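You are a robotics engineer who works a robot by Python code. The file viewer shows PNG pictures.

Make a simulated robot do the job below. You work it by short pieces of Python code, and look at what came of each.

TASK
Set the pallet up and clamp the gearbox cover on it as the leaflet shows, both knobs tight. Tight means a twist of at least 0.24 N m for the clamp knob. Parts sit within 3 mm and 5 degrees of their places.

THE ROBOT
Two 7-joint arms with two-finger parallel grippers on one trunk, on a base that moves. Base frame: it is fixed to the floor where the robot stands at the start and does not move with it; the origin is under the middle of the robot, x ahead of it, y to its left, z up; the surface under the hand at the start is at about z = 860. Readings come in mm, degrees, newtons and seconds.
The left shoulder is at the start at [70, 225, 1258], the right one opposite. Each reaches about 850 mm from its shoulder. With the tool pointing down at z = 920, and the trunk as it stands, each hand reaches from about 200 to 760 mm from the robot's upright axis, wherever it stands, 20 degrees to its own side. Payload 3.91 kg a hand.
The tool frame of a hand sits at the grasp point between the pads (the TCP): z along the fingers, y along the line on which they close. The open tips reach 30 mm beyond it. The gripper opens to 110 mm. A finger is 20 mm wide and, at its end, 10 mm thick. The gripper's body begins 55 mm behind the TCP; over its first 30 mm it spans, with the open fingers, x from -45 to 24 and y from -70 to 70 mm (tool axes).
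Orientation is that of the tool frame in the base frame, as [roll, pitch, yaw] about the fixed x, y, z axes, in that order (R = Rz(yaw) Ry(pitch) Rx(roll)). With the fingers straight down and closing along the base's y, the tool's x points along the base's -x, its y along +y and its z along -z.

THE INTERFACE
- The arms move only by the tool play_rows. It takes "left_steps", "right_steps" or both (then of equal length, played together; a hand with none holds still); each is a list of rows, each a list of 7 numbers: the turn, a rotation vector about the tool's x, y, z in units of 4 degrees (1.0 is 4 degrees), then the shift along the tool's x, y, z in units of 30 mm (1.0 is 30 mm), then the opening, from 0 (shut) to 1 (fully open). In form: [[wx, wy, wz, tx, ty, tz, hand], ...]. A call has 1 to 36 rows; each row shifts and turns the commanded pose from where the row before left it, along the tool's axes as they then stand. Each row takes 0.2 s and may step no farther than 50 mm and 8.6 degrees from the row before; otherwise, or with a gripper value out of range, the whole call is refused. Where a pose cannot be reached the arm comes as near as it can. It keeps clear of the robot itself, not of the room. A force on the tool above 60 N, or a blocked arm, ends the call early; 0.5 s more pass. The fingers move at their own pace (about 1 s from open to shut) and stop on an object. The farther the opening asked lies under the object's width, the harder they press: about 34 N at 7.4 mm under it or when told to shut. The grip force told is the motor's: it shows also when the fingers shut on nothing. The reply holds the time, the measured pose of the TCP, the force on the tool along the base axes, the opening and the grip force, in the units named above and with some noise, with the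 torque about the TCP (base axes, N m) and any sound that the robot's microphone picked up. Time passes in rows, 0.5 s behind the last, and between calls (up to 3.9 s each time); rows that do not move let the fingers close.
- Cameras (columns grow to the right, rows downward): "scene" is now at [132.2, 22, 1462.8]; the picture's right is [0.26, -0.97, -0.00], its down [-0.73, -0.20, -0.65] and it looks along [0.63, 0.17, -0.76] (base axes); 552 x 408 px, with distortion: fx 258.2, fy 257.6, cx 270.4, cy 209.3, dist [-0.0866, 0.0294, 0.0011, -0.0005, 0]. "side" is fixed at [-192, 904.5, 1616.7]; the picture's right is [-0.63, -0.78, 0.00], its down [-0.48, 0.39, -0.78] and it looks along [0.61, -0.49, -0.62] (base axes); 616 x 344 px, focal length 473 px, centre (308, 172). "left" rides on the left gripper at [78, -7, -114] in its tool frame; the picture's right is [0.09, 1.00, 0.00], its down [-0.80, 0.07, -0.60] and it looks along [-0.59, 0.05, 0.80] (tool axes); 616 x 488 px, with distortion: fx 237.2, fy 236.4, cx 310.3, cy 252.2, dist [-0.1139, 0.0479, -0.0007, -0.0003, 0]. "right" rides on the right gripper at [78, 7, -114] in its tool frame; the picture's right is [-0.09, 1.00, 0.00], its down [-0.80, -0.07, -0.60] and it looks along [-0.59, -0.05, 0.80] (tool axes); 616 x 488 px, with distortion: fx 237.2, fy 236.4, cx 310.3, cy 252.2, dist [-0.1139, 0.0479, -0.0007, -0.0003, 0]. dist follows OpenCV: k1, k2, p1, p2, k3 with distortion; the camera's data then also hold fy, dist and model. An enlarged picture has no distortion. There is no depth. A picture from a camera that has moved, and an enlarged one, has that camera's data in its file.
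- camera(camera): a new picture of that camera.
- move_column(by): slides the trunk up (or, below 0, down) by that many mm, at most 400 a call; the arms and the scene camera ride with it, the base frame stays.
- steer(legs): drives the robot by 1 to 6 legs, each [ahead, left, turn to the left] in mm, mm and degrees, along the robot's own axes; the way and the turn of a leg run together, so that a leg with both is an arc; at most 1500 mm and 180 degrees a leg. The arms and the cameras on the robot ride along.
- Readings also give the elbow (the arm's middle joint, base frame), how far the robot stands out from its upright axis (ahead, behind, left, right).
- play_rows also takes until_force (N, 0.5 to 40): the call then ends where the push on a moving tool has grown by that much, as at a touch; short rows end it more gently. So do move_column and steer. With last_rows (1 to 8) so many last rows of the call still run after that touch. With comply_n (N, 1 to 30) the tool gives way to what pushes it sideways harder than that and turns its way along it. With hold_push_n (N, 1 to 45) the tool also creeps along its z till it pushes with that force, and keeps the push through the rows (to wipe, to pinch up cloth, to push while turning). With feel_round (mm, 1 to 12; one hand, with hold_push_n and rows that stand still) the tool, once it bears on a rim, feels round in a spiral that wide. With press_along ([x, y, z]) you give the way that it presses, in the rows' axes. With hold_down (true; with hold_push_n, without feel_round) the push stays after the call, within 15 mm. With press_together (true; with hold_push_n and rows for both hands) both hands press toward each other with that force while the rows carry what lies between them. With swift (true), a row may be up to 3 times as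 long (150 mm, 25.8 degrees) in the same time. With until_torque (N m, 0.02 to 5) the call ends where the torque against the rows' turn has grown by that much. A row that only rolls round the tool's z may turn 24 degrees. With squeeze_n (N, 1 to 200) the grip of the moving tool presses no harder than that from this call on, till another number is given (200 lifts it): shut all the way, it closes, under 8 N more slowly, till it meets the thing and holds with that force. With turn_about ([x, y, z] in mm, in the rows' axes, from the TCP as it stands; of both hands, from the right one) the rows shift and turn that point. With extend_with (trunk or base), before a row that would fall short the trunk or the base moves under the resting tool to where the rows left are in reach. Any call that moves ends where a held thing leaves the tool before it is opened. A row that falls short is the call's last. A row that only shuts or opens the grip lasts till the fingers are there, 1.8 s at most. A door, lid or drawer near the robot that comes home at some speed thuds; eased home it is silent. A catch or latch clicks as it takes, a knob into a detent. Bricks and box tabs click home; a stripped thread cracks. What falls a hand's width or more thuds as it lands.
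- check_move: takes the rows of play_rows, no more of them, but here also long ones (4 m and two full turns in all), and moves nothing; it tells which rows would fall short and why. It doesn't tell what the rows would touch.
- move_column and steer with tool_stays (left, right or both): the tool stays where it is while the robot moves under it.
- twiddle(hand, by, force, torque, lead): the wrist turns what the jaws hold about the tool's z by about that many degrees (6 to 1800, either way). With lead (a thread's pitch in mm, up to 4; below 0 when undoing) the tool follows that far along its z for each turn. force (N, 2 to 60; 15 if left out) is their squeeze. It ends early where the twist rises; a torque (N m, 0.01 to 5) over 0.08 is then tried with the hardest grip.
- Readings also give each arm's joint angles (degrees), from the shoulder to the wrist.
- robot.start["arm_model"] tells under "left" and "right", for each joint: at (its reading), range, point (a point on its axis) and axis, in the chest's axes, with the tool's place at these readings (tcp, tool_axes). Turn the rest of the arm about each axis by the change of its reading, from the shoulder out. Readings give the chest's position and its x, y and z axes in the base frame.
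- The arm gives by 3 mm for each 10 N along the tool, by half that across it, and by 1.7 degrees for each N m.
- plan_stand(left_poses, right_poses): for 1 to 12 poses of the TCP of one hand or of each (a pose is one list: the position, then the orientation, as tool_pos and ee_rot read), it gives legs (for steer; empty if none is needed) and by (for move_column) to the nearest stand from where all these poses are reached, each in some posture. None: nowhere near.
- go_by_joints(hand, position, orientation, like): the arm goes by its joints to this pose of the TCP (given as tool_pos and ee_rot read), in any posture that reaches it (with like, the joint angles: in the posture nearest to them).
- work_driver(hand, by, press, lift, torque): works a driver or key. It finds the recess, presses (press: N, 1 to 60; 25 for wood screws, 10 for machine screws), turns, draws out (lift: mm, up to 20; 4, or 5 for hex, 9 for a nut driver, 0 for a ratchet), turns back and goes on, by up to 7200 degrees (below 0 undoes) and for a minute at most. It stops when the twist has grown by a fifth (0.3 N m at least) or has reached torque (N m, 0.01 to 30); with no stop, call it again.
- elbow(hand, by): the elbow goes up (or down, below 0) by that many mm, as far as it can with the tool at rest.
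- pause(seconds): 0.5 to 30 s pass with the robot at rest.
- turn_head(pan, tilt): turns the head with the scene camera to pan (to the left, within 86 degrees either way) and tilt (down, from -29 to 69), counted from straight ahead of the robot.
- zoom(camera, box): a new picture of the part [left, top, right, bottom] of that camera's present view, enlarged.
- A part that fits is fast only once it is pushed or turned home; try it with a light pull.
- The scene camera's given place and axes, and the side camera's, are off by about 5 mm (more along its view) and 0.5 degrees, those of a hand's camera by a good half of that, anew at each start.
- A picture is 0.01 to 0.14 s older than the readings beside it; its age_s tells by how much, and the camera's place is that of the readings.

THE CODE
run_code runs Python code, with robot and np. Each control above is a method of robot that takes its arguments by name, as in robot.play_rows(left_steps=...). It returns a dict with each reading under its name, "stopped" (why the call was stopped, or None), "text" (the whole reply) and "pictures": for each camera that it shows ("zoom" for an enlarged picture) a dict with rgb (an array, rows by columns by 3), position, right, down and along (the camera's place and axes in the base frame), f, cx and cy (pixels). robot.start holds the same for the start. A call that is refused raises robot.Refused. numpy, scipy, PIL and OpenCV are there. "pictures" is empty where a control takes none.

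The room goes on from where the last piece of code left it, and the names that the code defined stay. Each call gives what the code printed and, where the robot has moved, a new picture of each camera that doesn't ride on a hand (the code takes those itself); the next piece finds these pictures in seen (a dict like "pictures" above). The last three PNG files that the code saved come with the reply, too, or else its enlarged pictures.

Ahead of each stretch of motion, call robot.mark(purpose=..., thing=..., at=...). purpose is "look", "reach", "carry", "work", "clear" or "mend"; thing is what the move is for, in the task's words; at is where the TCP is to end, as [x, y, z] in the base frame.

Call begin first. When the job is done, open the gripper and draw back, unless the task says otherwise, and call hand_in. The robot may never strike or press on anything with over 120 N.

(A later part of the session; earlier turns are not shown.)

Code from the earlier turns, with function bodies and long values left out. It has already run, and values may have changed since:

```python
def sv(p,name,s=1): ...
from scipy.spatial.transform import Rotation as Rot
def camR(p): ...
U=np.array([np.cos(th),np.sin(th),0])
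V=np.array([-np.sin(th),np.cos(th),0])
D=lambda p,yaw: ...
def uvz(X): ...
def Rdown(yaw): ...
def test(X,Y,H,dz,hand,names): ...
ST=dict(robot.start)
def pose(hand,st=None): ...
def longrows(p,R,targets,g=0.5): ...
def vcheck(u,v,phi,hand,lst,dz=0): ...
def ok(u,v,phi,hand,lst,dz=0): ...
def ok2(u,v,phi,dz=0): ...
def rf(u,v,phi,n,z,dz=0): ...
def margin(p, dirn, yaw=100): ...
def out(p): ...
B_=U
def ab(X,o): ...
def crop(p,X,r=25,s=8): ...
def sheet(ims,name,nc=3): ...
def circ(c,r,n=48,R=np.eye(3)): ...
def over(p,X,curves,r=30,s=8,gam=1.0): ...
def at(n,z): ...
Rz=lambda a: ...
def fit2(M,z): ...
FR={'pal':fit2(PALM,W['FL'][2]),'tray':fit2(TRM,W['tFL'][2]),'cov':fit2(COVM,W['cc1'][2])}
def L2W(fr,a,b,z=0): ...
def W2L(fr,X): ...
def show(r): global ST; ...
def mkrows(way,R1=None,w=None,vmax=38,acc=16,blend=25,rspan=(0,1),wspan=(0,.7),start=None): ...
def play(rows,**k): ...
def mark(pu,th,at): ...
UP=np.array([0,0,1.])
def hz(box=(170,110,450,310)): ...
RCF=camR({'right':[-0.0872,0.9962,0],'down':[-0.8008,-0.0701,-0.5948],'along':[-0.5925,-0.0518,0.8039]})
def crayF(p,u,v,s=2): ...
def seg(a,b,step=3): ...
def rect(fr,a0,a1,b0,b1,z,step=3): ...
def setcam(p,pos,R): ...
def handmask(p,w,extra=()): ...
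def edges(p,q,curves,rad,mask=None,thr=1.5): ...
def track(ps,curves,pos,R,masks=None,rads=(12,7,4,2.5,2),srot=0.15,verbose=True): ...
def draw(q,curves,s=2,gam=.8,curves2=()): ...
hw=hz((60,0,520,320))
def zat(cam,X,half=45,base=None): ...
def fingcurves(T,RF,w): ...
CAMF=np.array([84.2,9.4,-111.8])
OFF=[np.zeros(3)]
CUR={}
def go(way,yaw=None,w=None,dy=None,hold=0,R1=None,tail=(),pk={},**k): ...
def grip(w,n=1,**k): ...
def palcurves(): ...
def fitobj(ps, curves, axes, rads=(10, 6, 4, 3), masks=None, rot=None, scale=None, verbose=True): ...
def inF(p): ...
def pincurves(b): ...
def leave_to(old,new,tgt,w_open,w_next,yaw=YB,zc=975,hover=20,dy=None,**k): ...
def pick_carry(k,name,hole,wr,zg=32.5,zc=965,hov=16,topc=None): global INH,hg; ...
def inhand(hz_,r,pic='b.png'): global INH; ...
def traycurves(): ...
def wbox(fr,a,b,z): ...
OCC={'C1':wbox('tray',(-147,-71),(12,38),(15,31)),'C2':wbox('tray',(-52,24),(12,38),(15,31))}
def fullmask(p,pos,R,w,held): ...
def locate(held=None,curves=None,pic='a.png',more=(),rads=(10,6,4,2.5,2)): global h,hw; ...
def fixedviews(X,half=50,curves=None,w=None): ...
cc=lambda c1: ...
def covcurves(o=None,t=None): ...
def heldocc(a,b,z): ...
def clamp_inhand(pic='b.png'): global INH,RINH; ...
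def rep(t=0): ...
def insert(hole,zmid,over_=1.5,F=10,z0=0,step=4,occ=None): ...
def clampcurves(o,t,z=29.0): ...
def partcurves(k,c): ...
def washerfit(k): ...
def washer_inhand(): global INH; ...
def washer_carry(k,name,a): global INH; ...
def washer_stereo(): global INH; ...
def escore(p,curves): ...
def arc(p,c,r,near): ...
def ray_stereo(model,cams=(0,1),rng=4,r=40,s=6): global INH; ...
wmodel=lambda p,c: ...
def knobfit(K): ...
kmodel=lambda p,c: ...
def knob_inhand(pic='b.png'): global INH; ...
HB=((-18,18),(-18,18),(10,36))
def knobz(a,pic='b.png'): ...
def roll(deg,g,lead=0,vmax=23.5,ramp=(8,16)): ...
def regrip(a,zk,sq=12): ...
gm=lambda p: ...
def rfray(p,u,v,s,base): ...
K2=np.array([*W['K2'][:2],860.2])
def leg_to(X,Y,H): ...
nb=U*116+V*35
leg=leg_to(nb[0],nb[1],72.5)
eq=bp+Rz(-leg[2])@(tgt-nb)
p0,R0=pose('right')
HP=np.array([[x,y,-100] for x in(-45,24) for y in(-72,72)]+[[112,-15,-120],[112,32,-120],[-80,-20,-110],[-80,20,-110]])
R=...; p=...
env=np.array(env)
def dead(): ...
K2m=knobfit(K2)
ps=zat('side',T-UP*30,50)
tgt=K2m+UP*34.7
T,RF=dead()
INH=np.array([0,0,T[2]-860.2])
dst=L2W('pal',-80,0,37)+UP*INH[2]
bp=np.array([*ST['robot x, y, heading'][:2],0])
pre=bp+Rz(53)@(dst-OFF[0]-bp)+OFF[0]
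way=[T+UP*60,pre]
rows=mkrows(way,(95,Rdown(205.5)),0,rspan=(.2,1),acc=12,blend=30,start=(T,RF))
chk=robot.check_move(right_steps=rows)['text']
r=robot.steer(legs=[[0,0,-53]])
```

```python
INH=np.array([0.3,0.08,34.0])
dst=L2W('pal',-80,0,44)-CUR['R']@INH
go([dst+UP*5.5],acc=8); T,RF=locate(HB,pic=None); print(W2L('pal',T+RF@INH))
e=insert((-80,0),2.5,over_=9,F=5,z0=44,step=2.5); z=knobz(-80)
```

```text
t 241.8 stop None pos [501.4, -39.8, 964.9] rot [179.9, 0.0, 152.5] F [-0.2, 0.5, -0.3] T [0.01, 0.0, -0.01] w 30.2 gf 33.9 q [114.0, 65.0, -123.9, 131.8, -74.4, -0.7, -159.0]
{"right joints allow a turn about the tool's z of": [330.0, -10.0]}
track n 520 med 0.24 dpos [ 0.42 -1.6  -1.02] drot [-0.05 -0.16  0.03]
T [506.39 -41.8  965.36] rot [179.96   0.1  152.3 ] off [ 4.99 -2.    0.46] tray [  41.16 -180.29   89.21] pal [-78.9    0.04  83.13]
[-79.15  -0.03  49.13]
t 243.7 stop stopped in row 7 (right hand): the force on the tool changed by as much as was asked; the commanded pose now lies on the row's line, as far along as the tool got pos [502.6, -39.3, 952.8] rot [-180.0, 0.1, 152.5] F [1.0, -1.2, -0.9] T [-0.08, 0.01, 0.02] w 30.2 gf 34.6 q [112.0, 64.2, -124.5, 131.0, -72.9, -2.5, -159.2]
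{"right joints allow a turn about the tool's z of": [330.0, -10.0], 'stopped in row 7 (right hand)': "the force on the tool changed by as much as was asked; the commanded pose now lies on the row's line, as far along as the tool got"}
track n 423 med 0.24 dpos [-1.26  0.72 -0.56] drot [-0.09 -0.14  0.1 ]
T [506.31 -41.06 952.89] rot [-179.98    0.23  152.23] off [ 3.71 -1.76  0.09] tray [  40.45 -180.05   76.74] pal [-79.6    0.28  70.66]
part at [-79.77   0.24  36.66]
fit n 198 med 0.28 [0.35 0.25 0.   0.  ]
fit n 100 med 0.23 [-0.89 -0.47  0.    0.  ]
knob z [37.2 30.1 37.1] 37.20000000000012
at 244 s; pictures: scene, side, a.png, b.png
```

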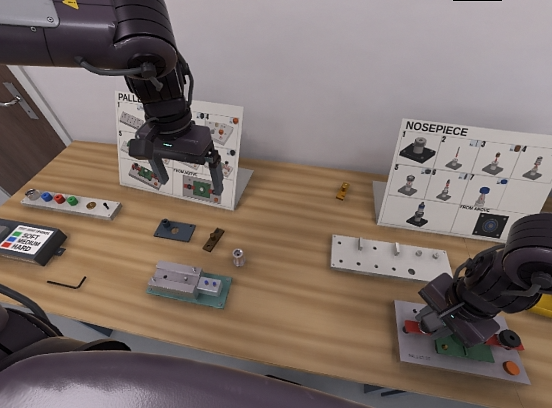

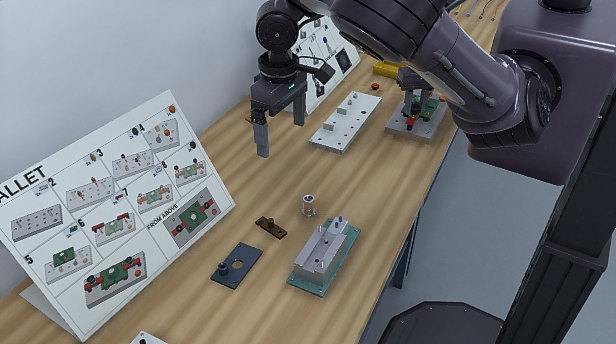

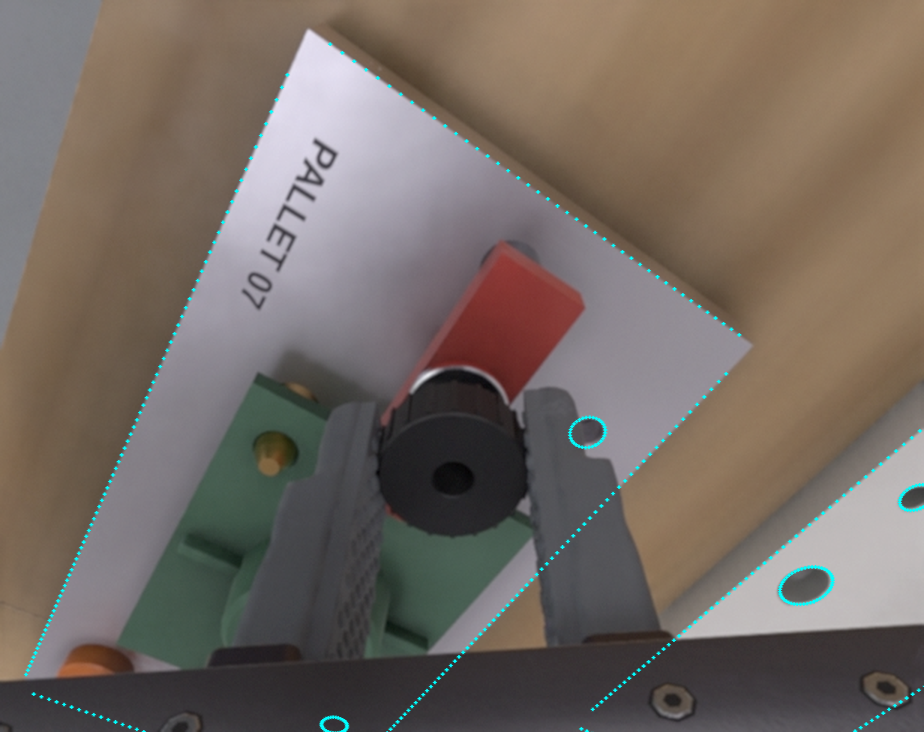

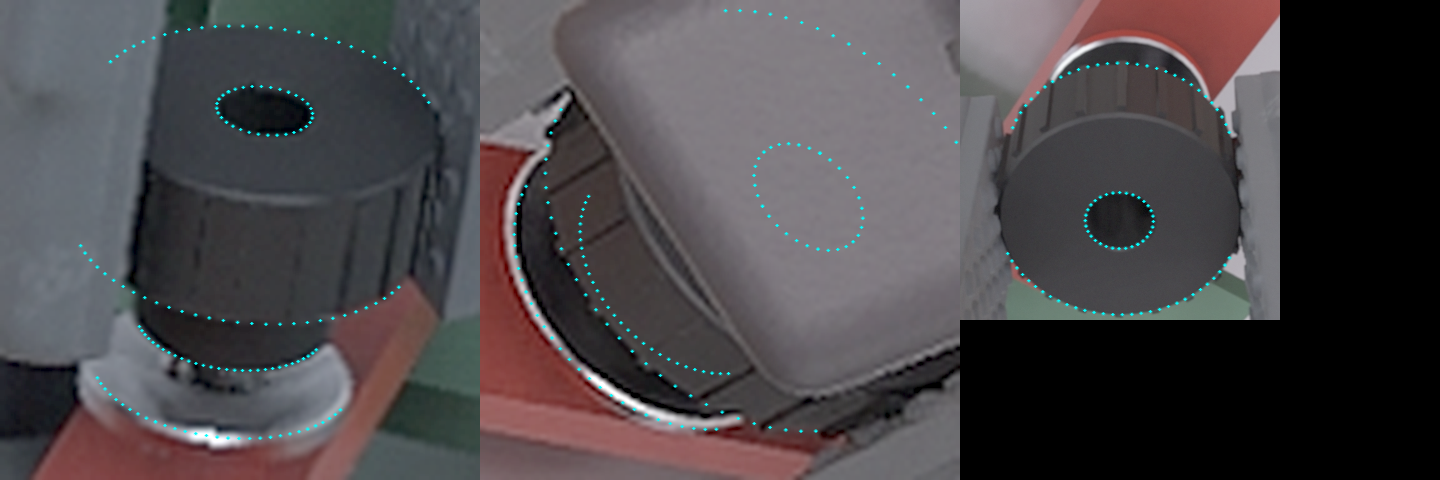

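```python
mark('work','second clamp knob',CUR['T']-UP*5)
rows=[[0,0,0,0,0,0,0]]+roll(308,0,vmax=20)
print(robot.check_move(right_steps=rows)['text'])
r=play(rows,hold_push_n=5,turn_about=[0.3,0.1,0])
T,RF=locate(HB); z=knobz(-80)
```

```text
every row is in reach
t 247.7 stop None pos [502.1, -39.5, 952.1] rot [-180.0, 0.1, -155.7] F [0.3, -1.2, 3.7] T [-0.03, 0.01, 0.01] w 30.1 gf 33.5 q [88.7, 67.7, -98.1, 129.8, -83.1, -6.7, 147.1]
{"right joints allow a turn about the tool's z of": [20.0, -320.0]}
track n 279 med 0.25 dpos [ 0.22  1.29 -0.64] drot [ 0.05 -0.09  0.07]
T [506.36 -40.59 951.65] rot [-179.82    0.14 -155.94] off [ 4.26 -1.09 -0.45] tray [  40.05 -179.82   75.5 ] pal [-80.01   0.51  69.42]
fit n 214 med 0.48 [0.28 0.23 0.   0.  ]
fit n 89 med 0.25 [-0.89 -0.47  0.    0.  ]
knob z [29.  36.3 36. ] 36.0000000000001
at 248 s; pictures: scene, side, a.png, b.png
```

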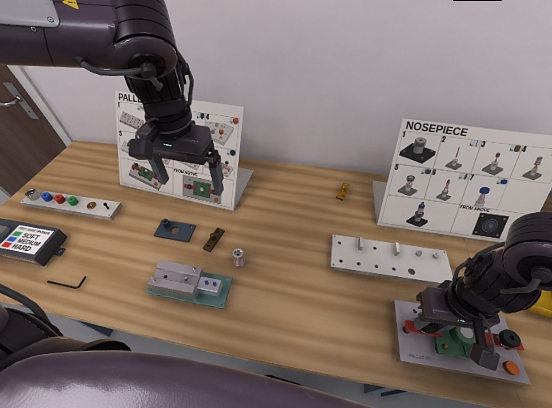

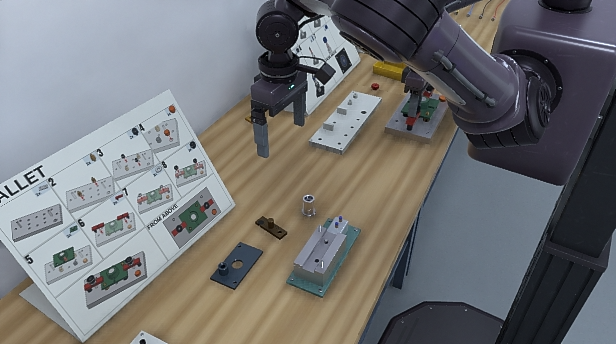

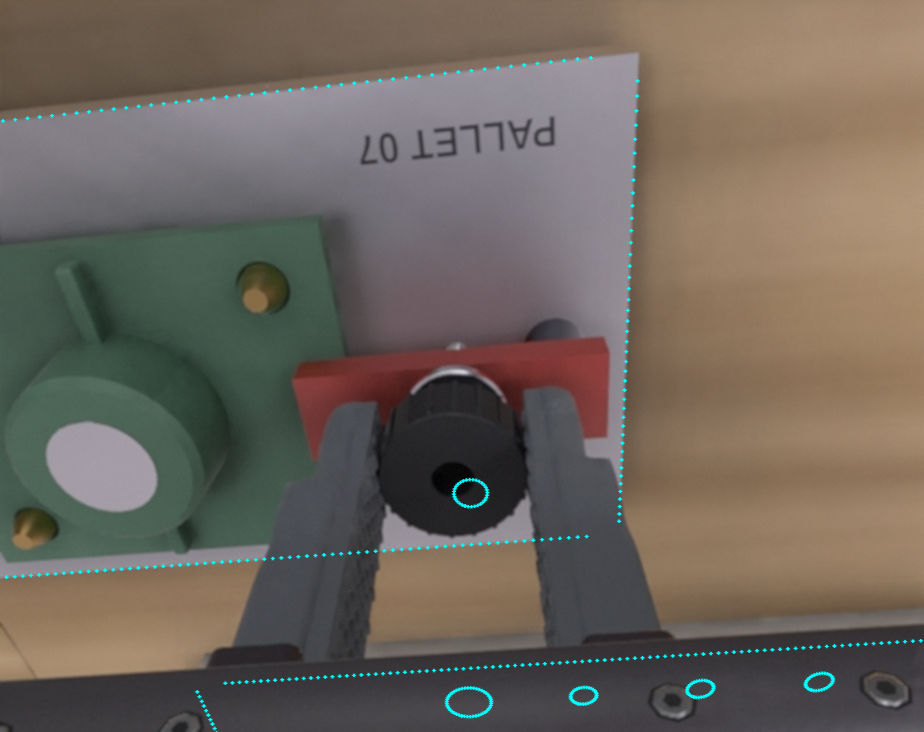

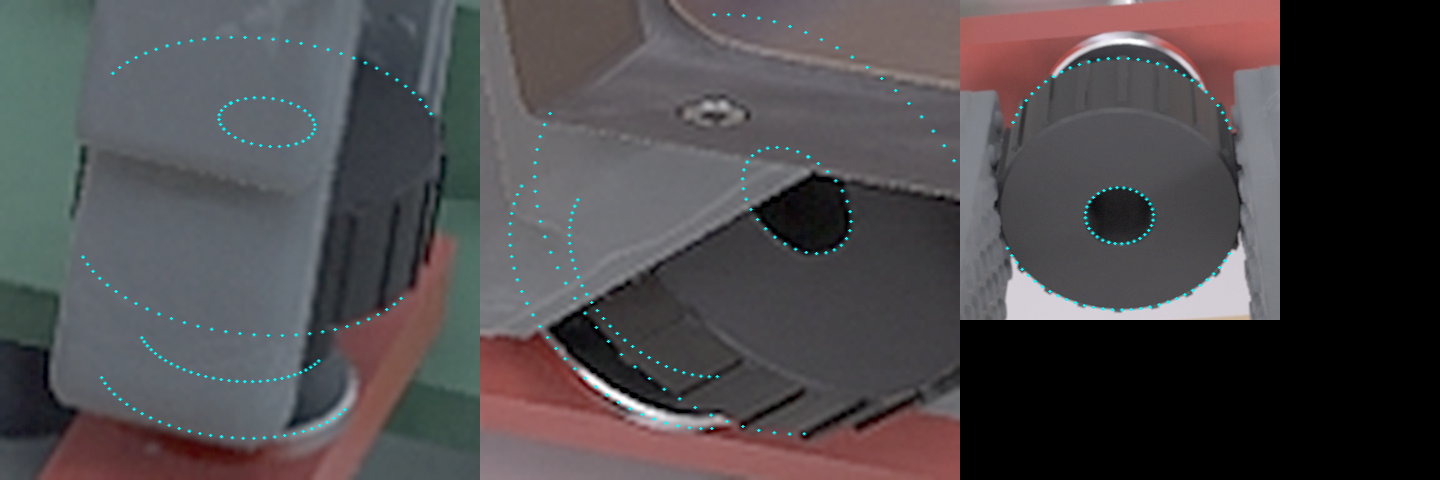

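```python
zk=36.05
for i,back in enumerate((304,298,298)):
    grip(42); r=play(roll(-back,42)); assert r['stopped'] is None
    T,RF=locate(HB,pic=None); z=knobz(-80,None); assert abs(z-zk)<0.7
    regrip(-80,zk,sq=15)
    r=play(roll(298,0,vmax=20),until_torque=0.15); assert r['stopped'] is None
    zk-=298/360*1.25
T,RF=locate(HB); z=knobz(-80); print(zk)
```

```text
t 249.2 stop None pos [501.9, -39.2, 952.1] rot [-179.9, 0.0, -155.9] F [0.0, 0.3, -0.3] T [0.0, -0.02, 0.02] w 42.2 gf 0.1 q [88.7, 67.7, -98.1, 129.8, -83.1, -6.6, 147.2]
{'left_mean force': [0.02, 0.04, 0.0], 'right_mean force': [0.58, -0.45, -0.17], "right joints allow a turn about the tool's z of": [20.0, -320.0]}
t 252.7 stop None pos [501.3, -39.0, 952.2] rot [179.8, -0.2, 148.6] F [0.3, 0.7, 0.2] T [-0.04, 0.0, -0.03] w 42.2 gf 0.1 q [111.6, 64.3, -124.7, 130.7, -72.3, -2.7, -155.8]
{"right joints allow a turn about the tool's z of": [330.0, -20.0]}
track n 391 med 0.23 dpos [ 0.86  0.3  -0.75] drot [-0.14 -0.16  0.12]
T [506.12 -40.34 951.07] rot [179.93  -0.17 148.35] off [ 4.82 -1.34 -1.13] tray [  39.71 -179.93   74.92] pal [-80.34   0.4   68.84]
fit n 192 med 0.28 [0.37 0.26 0.   0.  ]
fit n 94 med 0.24 [-0.8 -0.5  0.   0. ]
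knob z [36.1 30.5 36.3] 36.2000000000001
corr [ 0.14 -0.18  0.  ] [-0.05 -0.52 -1.71]
t 254.0 stop None pos [500.2, -40.3, 951.9] rot [-179.9, 0.1, 148.5] F [-0.9, 0.6, 0.2] T [0.03, -0.04, -0.03] w 30.7 gf 13.3 q [111.7, 64.1, -124.6, 130.8, -72.7, -2.7, -155.4]
{"right joints allow a turn about the tool's z of": [330.0, -20.0]}
t 257.8 stop None pos [501.7, -40.3, 950.3] rot [-179.8, 0.1, -149.7] F [0.1, 1.6, -0.5] T [0.02, 0.0, 0.03] w 30.7 gf 13.1 q [99.8, 66.7, -111.1, 130.4, -78.3, -5.2, 141.8]
{"right joints allow a turn about the tool's z of": [30.0, -310.0]}
t 258.8 stop None pos [502.1, -39.9, 951.3] rot [-179.8, 0.0, -149.7] F [0.0, -0.1, 0.3] T [0.02, -0.02, 0.0] w 42.5 gf 0.0 q [99.9, 66.7, -111.0, 130.3, -78.4, -4.9, 141.8]
{'left_mean force': [0.2, 0.03, 0.11], 'right_mean force': [-0.38, 0.47, -1.22], "right joints allow a turn about the tool's z of": [30.0, -310.0]}
t 262.3 stop None pos [503.1, -39.6, 951.5] rot [180.0, 0.0, 148.6] F [0.2, -0.2, 1.0] T [0.0, -0.04, 0.0] w 42.5 gf 0.1 q [112.2, 64.1, -124.9, 130.8, -72.6, -2.4, -155.6]
{"right joints allow a turn about the tool's z of": [330.0, -20.0]}
track n 415 med 0.23 dpos [-0.89  0.62  2.41] drot [-0.13 -0.24  0.06]
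T [506.8  -40.66 952.8 ] rot [-179.89    0.    148.46] off [ 3.7  -1.06  1.3 ] tray [  40.3  -179.44   76.65] pal [-79.76   0.89  70.57]
fit n 190 med 0.26 [0.37 0.26 0.   0.  ]
fit n 93 med 0.25 [-0.8  -0.43  0.    0.  ]
knob z [35.1 30.5 35.3] 35.20000000000009
corr [-0.05  0.    0.  ] [ 0.7  -0.6   1.06]
t 263.6 stop None pos [501.2, -39.9, 950.5] rot [179.9, 0.2, 148.7] F [-0.7, 1.6, 1.0] T [0.02, -0.02, -0.02] w 30.6 gf 13.1 q [111.9, 64.1, -124.9, 131.2, -72.5, -3.1, -155.3]
{"right joints allow a turn about the tool's z of": [330.0, -20.0]}
t 267.4 stop None pos [502.3, -40.3, 949.5] rot [-179.6, 0.0, -149.6] F [1.7, -1.0, 0.6] T [0.01, -0.05, 0.01] w 30.6 gf 13.2 q [99.3, 66.5, -110.8, 130.3, -78.4, -5.5, 141.8]
{"right joints allow a turn about the tool's z of": [30.0, -310.0]}
t 268.1 stop None pos [499.9, -39.4, 950.3] rot [-179.6, 0.0, -149.6] F [0.1, -0.1, 0.2] T [-0.03, 0.0, 0.02] w 42.7 gf 0.1 q [99.3, 66.4, -110.7, 130.3, -78.4, -5.4, 141.9]
{'left_mean force': [-0.02, -0.08, 0.03], 'right_mean force': [0.22, -0.56, -0.05], "right joints allow a turn about the tool's z of": [30.0, -310.0]}
t 271.6 stop None pos [501.0, -39.9, 948.7] rot [179.9, 0.0, 148.8] F [-0.2, -0.1, -0.5] T [0.0, -0.02, 0.03] w 42.7 gf 0.0 q [111.6, 64.4, -124.5, 131.0, -72.7, -2.8, -155.6]
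{"right joints allow a turn about the tool's z of": [330.0, -20.0]}
track n 387 med 0.23 dpos [0.67 0.49 0.62] drot [-0.09 -0.14  0.14]
T [505.09 -41.07 950.73] rot [-179.95    0.06  148.56] off [ 4.09 -1.17  2.03] tray [  39.96 -181.16   74.58] pal [-80.1   -0.84  68.5 ]
fit n 192 med 0.28 [0.38 0.26 0.   0.  ]
fit n 94 med 0.24 [-0.78 -0.47  0.    0.  ]
knob z [34.  30.6 34.2] 34.10000000000007
corr [0.02 0.03 0.  ] [-0.55  0.64  0.02]
t 272.9 stop None pos [501.8, -40.4, 951.0] rot [179.8, -0.1, 148.5] F [0.5, -0.6, -0.4] T [0.07, -0.13, 0.01] w 30.3 gf 13.2 q [111.6, 64.4, -124.3, 131.0, -72.7, -2.8, -155.4]
{"right joints allow a turn about the tool's z of": [330.0, -20.0]}
t 276.7 stop None pos [501.6, -39.8, 949.8] rot [-179.8, 0.0, -149.5] F [0.7, 0.5, 0.5] T [0.03, 0.0, 0.01] w 30.3 gf 12.7 q [99.8, 66.4, -111.5, 130.1, -78.0, -5.3, 141.5]
{"right joints allow a turn about the tool's z of": [30.0, -310.0]}
track n 259 med 0.25 dpos [ 0.6   0.48 -1.63] drot [-0.03 -0.04  0.05]
T [506.19 -40.73 950.06] rot [-179.78   -0.1  -149.57] off [ 4.59 -0.93  0.26] tray [  40.1  -180.02   73.91] pal [-79.96   0.31  67.83]
fit n 216 med 0.26 [0.31 0.24 0.   0.  ]
fit n 88 med 0.24 [-0.82 -0.43  0.    0.  ]
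knob z [33.1 31.9 32.9] 32.900000000000055
32.94583333333333
at 277 s; pictures: scene, side, a.png, b.png
```

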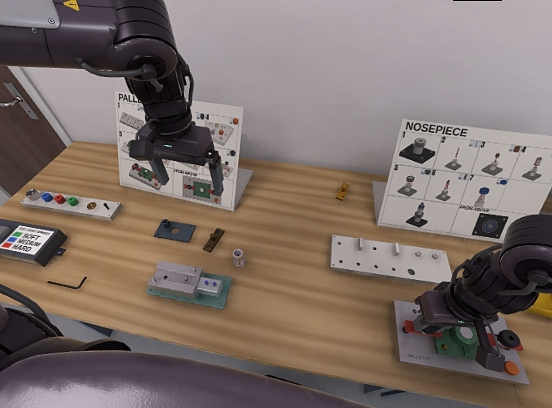

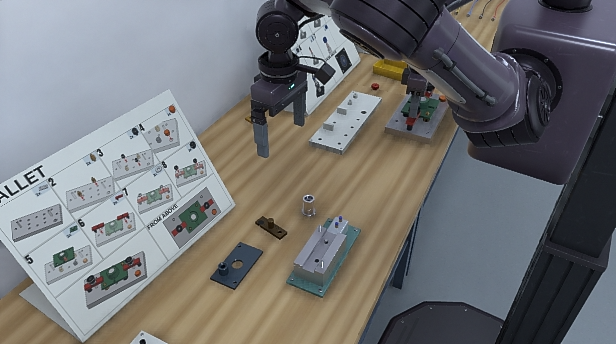

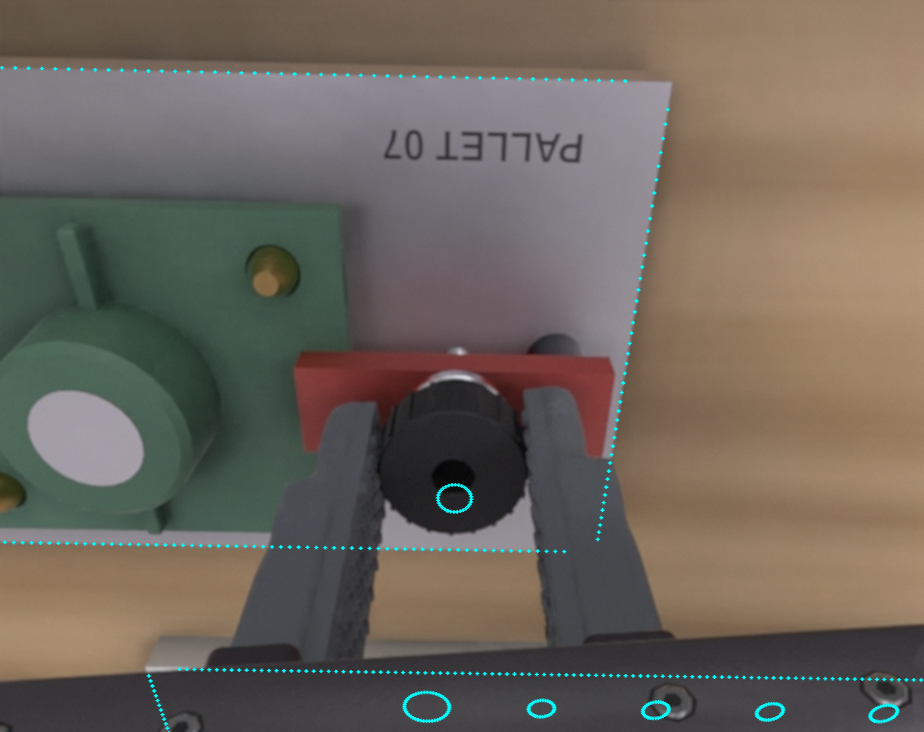

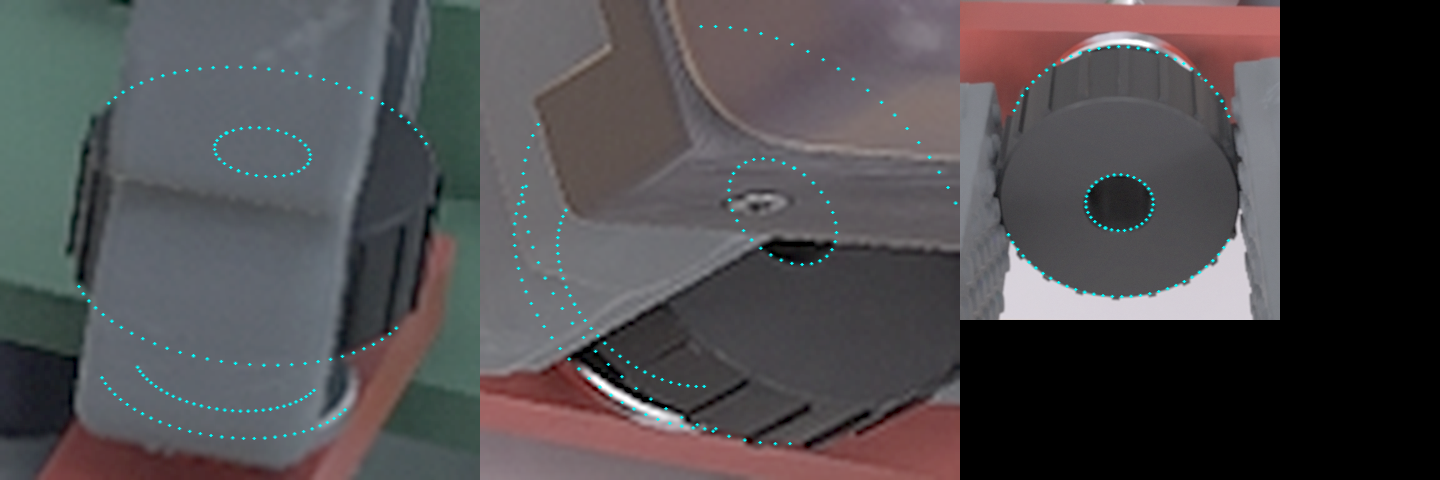

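```python
grip(42); r=play(roll(-302,42))
T,RF=locate(HB,pic=None); regrip(-80,zk-.3,sq=200)
A=[8,16]+[20]*9+[14,9,6]+[4]*20
r=play([[0,0,a/4,0,0,0,0] for a in A],until_torque=0.3)
T,RF=locate(HB); z=knobz(-80)
```

```text
t 277.6 stop None pos [501.4, -39.0, 950.8] rot [-179.8, -0.1, -149.5] F [0.0, 0.5, -0.2] T [-0.03, 0.04, 0.02] w 42.6 gf 0.1 q [99.9, 66.3, -111.4, 130.1, -78.1, -5.1, 141.6]
{'left_mean force': [-0.08, -0.32, -0.02], 'right_mean force': [0.46, -0.62, -0.24], "right joints allow a turn about the tool's z of": [30.0, -310.0]}
t 281.0 stop None pos [501.7, -38.6, 951.7] rot [179.8, 0.0, 152.9] F [1.2, -0.2, 0.7] T [0.02, -0.03, 0.0] w 42.6 gf 0.0 q [111.9, 64.4, -124.6, 130.9, -72.6, -2.6, -159.8]
{"right joints allow a turn about the tool's z of": [330.0, -10.0]}
track n 415 med 0.25 dpos [ 0.42 -0.3  -0.24] drot [-0.08 -0.1   0.1 ]
T [506.4  -40.54 951.82] rot [179.91   0.06 152.51] off [ 4.7  -1.94  0.12] tray [  40.01 -179.75   75.66] pal [-80.04   0.57  69.59]
corr [0.15 0.03 0.  ] [ 0.32 -0.48  2.44]
t 282.5 stop None pos [501.1, -39.5, 948.5] rot [-179.9, 0.4, 152.8] F [-2.6, 3.5, 1.4] T [0.01, 0.02, 0.03] w 29.9 gf 34.3 q [111.4, 63.9, -124.7, 130.9, -72.5, -3.3, -159.4]
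{"right joints allow a turn about the tool's z of": [330.0, -10.0]}
t 288.4 stop stopped in row 21 (right hand): the torque grew by the amount asked; the commanded pose is now the measured one pos [502.6, -40.6, 947.4] rot [179.9, -0.1, -104.5] F [-0.8, -0.6, 1.2] T [0.01, -0.05, -0.16] w 29.9 gf 34.4 q [101.5, 66.6, -113.5, 130.0, -77.1, -4.8, 96.1]
{"right joints allow a turn about the tool's z of": [70.0, -270.0], 'stopped in row 21 (right hand)': 'the torque grew by the amount asked; the commanded pose is now the measured one'}
track n 329 med 0.24 dpos [-2.97  0.63 -0.58] drot [-0.32 -0.26 -0.02]
T [505.21 -41.53 947.45] rot [-179.79    0.21 -104.61] off [ 2.61 -0.93  0.05] tray [  40.43 -181.24   71.3 ] pal [-79.63  -0.92  65.22]
fit n 199 med 0.28 [0.31 0.25 0.   0.  ]
fit n 104 med 0.25 [-0.82 -0.53  0.    0.  ]
knob z [32.  29.7 31.6] 31.70000000000004
at 288 s; pictures: scene, side, a.png, b.png
```

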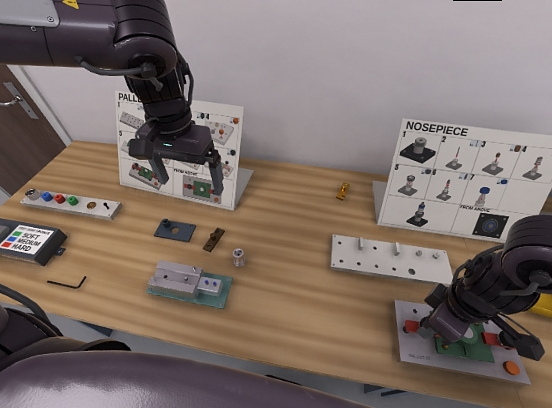

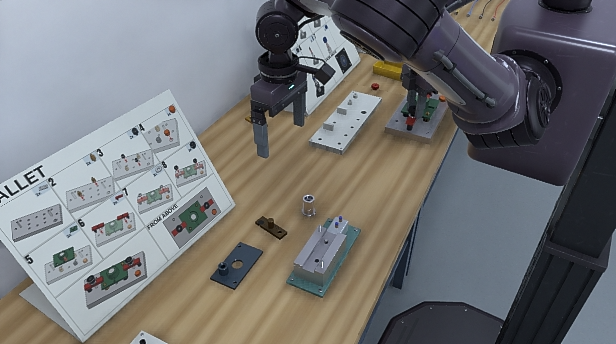

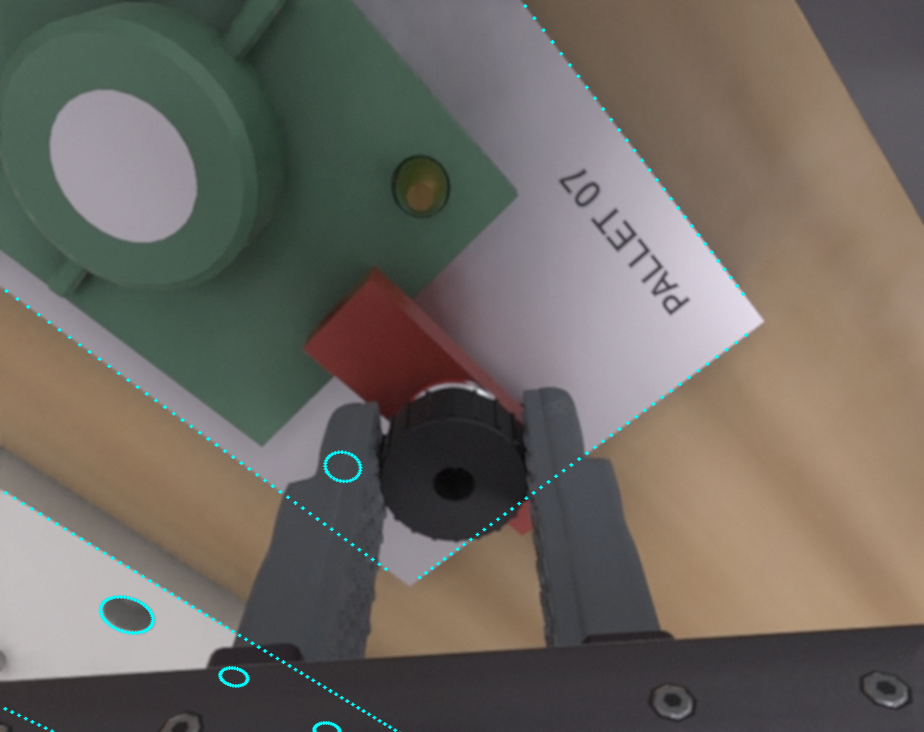

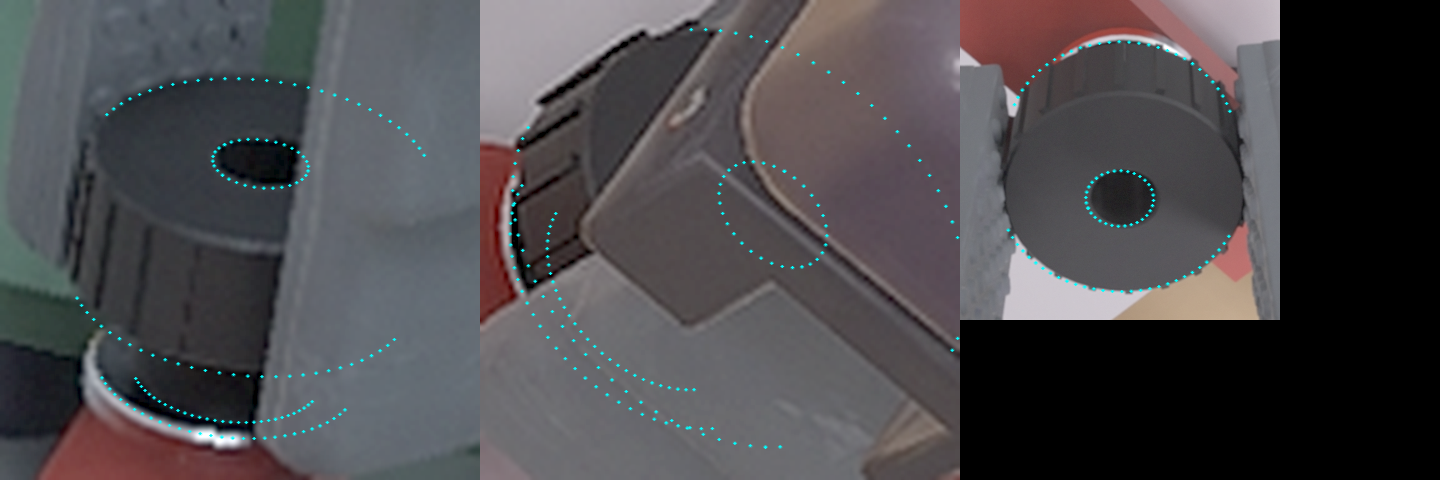

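```python
k0=hz((255,175,365,270))
r=play([[0,0,2.25/4,0,0,0,0]]*4)
k1=hz((255,175,365,270)); sheet([gm(k0),gm(k1)],'a.png',2)
```

```text
t 289.5 stop None pos [502.4, -40.6, 947.4] rot [179.9, -0.2, -112.2] F [-0.6, 1.4, -0.2] T [0.03, 0.0, 0.4] w 29.9 gf 33.7 q [100.8, 66.7, -112.7, 130.1, -77.5, -4.9, 103.9]
{"right joints allow a turn about the tool's z of": [60.0, -280.0]}
at 289 s; pictures: scene, side, a.png
```

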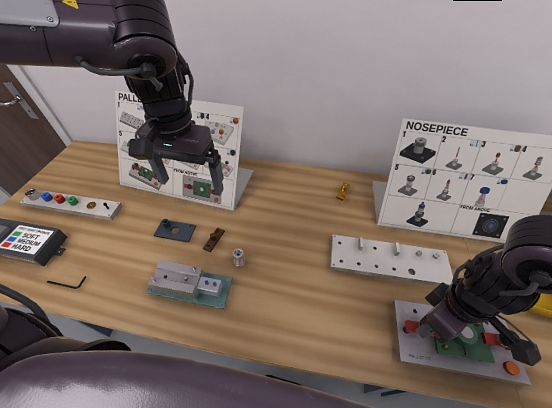

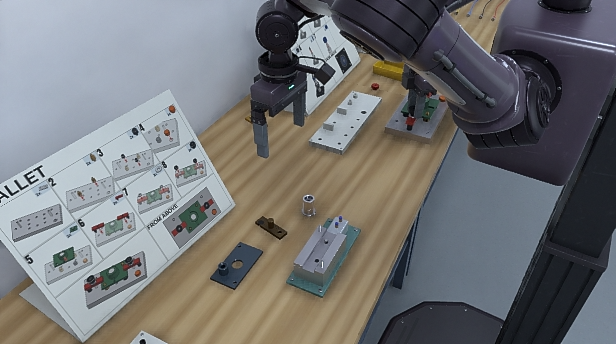

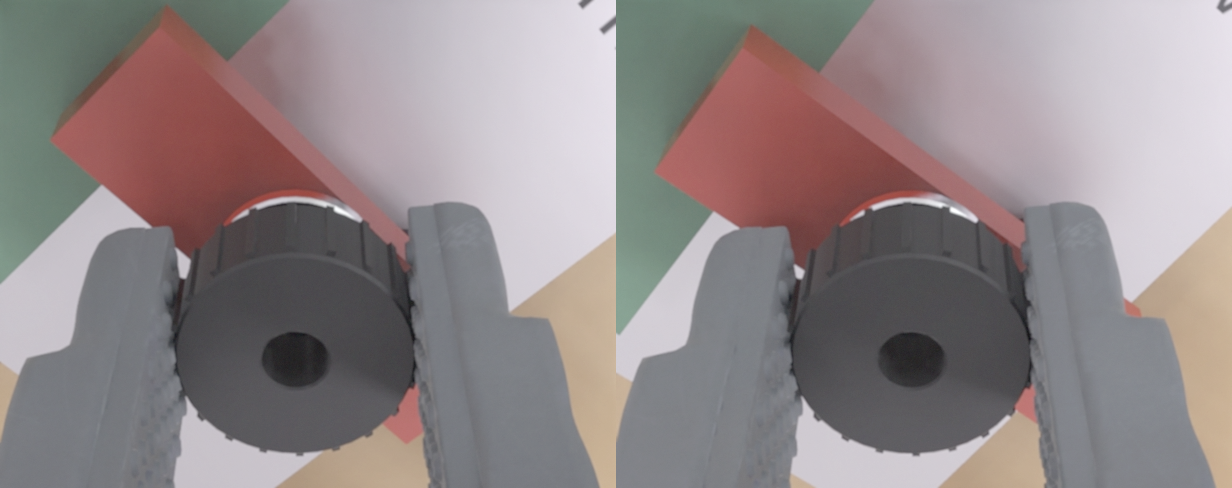

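```python
T,RF=locate(HB,pic=None); end=T+UP*115+B_*55
way=[T+UP*60,end]
chk=robot.check_move(right_steps=mkrows(way,RF,80,start=(T,RF)))['text']; print(chk); assert 'every row' in chk
mark('clear','second clamp knob',end); grip(46); go(way,w=80,acc=14,wspan=(.3,1))
OCC.clear(); T,RF=locate(pic=None)
ps,pc=fixedviews(L2W('pal',0,0,25),half=62)
nom=covcurves()+clampcurves(L2W('pal',-80,0),FR['pal'][1])[:4]+clampcurves(L2W('pal',80,0),FR['pal'][1])[:4]+[circ(L2W('pal',95,-43,10),11)]+[circ(L2W('pal',a,0,54),4.25,24) for a in(-80,80)]
sv(ps,'a.png',2.5); draw(pc,nom,2.5).save('b.png'); sv(hw,'c.png',2)
```

```text
track n 303 med 0.24 dpos [-0.4  -0.67 -0.7 ] drot [-0.35 -0.18 -0.12]
T [505.3  -41.6  947.39] rot [-179.92    0.22 -112.23] off [ 2.9  -1.   -0.01] tray [  40.52 -181.19   71.24] pal [-79.53  -0.86  65.16]
every row is in reach
t 290.6 stop None pos [502.8, -41.0, 947.8] rot [179.7, -0.2, -113.1] F [1.1, -0.2, 0.8] T [0.02, 0.0, 0.02] w 46.2 gf 0.1 q [100.8, 66.7, -112.6, 130.0, -77.6, -4.7, 104.8]
{'left_mean force': [-0.23, -0.2, 0.05], 'right_mean force': [-0.41, 0.6, -0.84], "right joints allow a turn about the tool's z of": [60.0, -280.0]}
t 292.5 stop None pos [550.9, -16.9, 1062.0] rot [179.8, 0.0, -113.2] F [0.3, 0.2, -0.4] T [0.0, -0.01, -0.01] w 80.2 gf 0.0 q [132.2, 55.9, -125.8, 123.4, -78.2, 19.0, 105.0]
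{"right joints allow a turn about the tool's z of": [60.0, -280.0]}
track n 1051 med 0.33 dpos [ 1.32 -0.77  0.02] drot [-0.23 -0.08  0.03]
T [ 555.43  -18.4  1062.3 ] rot [ 179.82    0.19 -113.29] off [ 4.53 -1.5   0.3 ] tray [  40.16 -125.95  186.15] pal [-79.95  54.37 180.07]
fit n 266 med 0.31 [0.25 0.06 0.   0.  ]
fit n 278 med 0.49 [-0.7  -0.75  0.    0.  ]
at 292 s; pictures: scene, side, a.png, b.png, c.png
```

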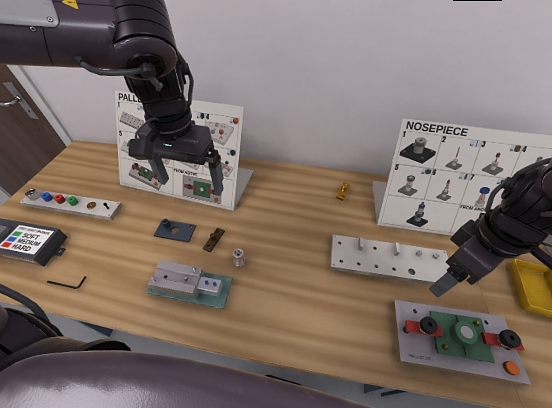

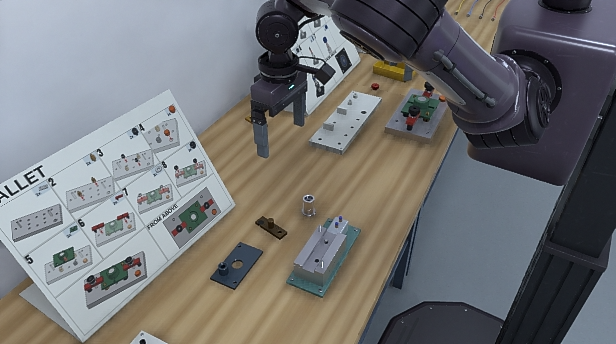

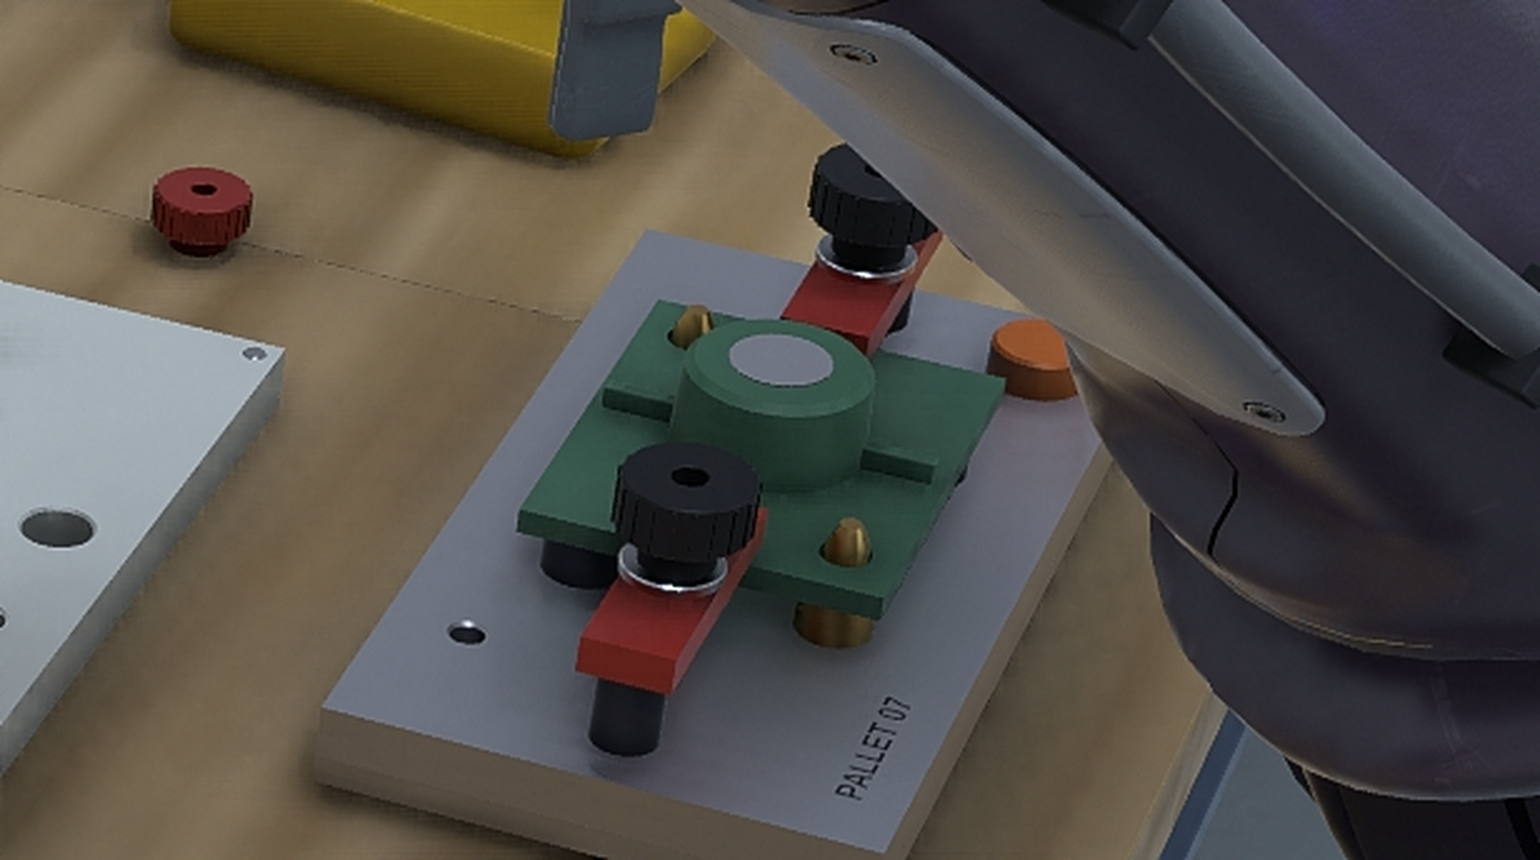

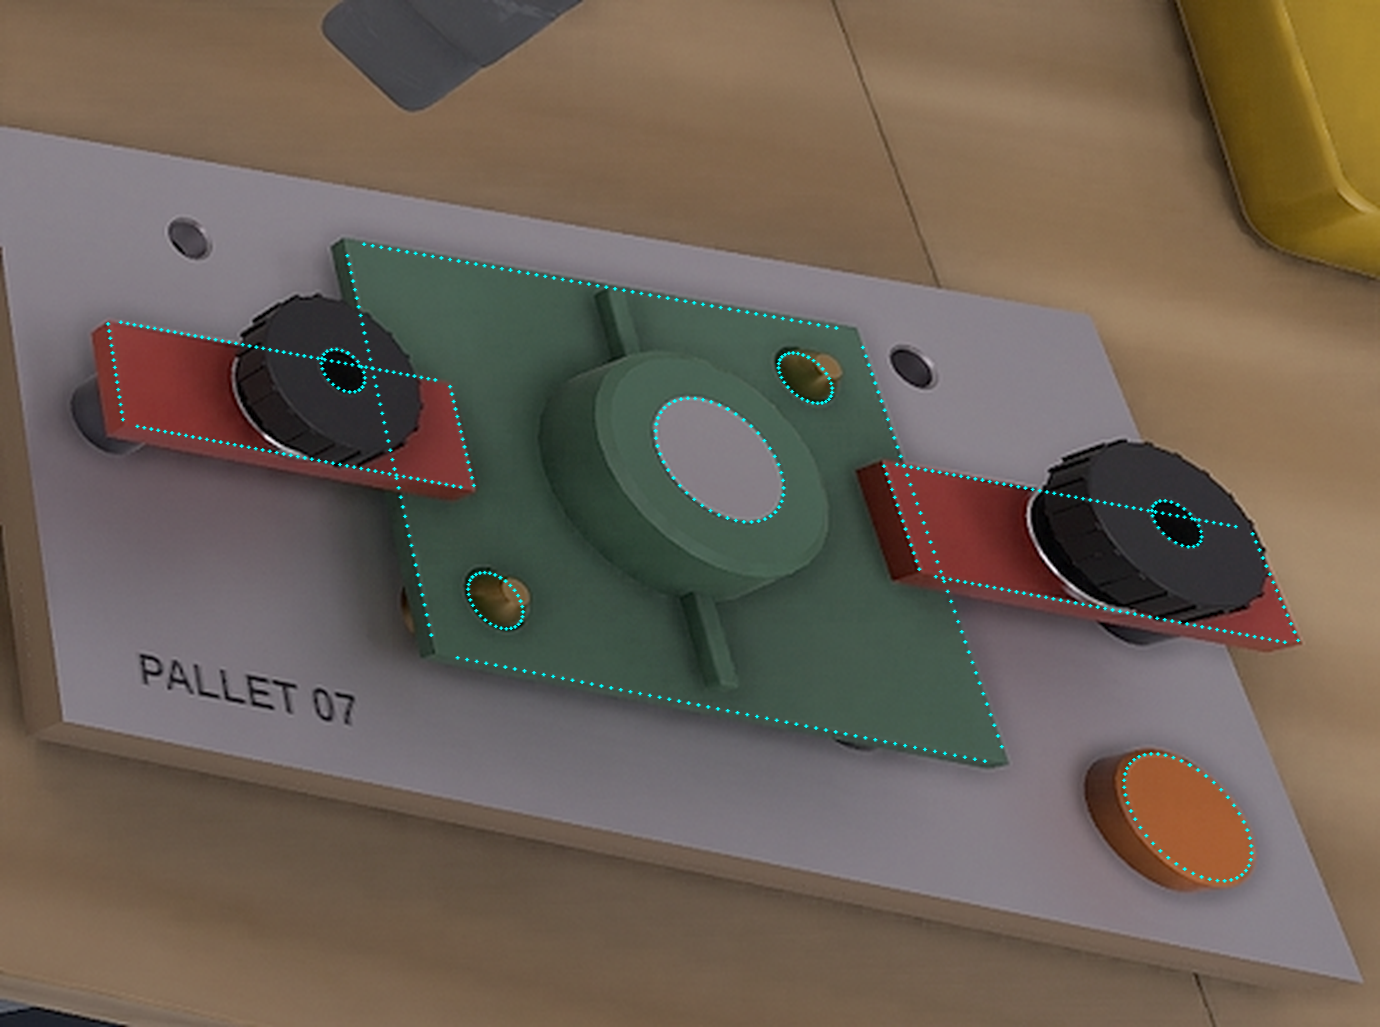

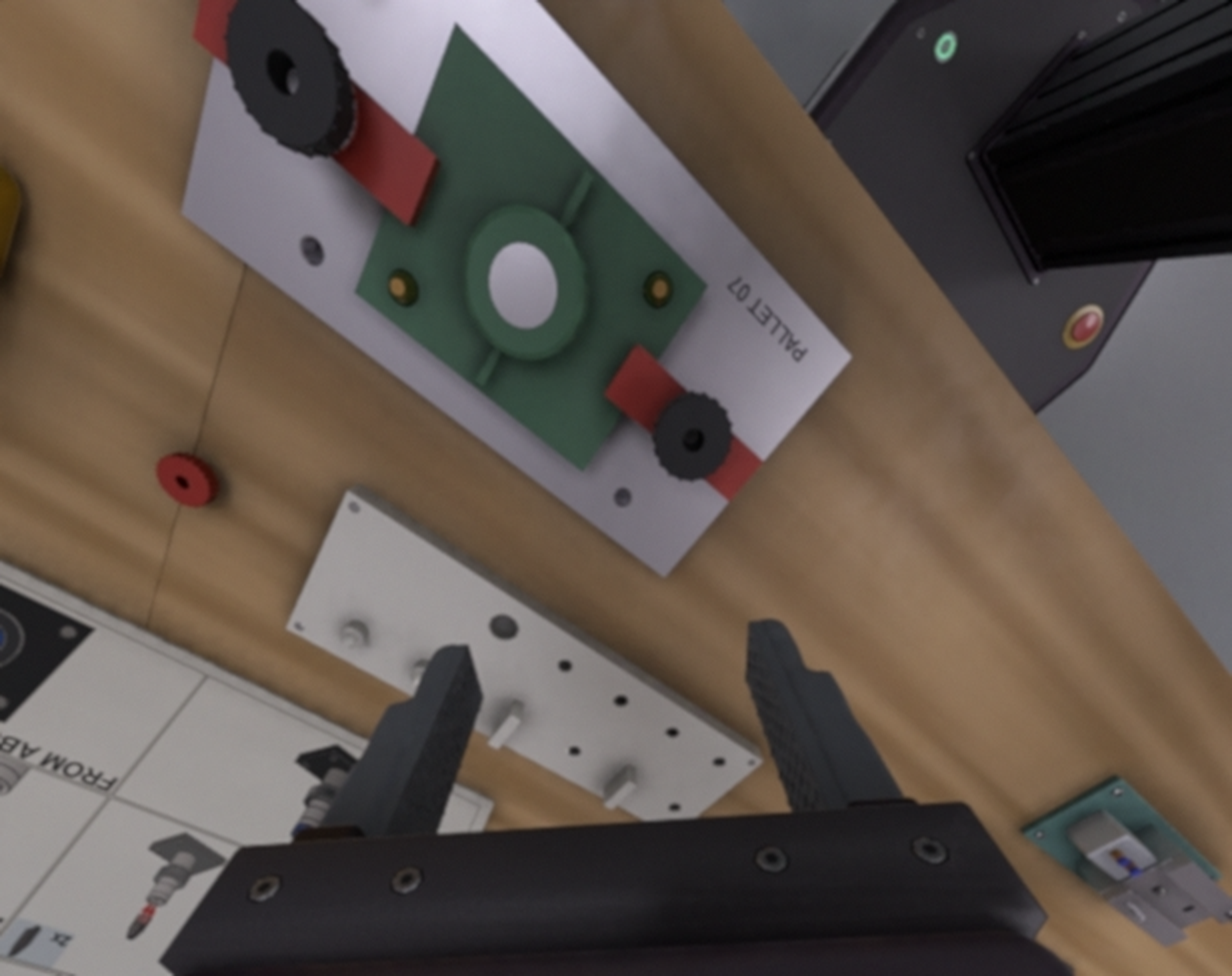

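Request:
hand_in()

```text
Handed in.
```

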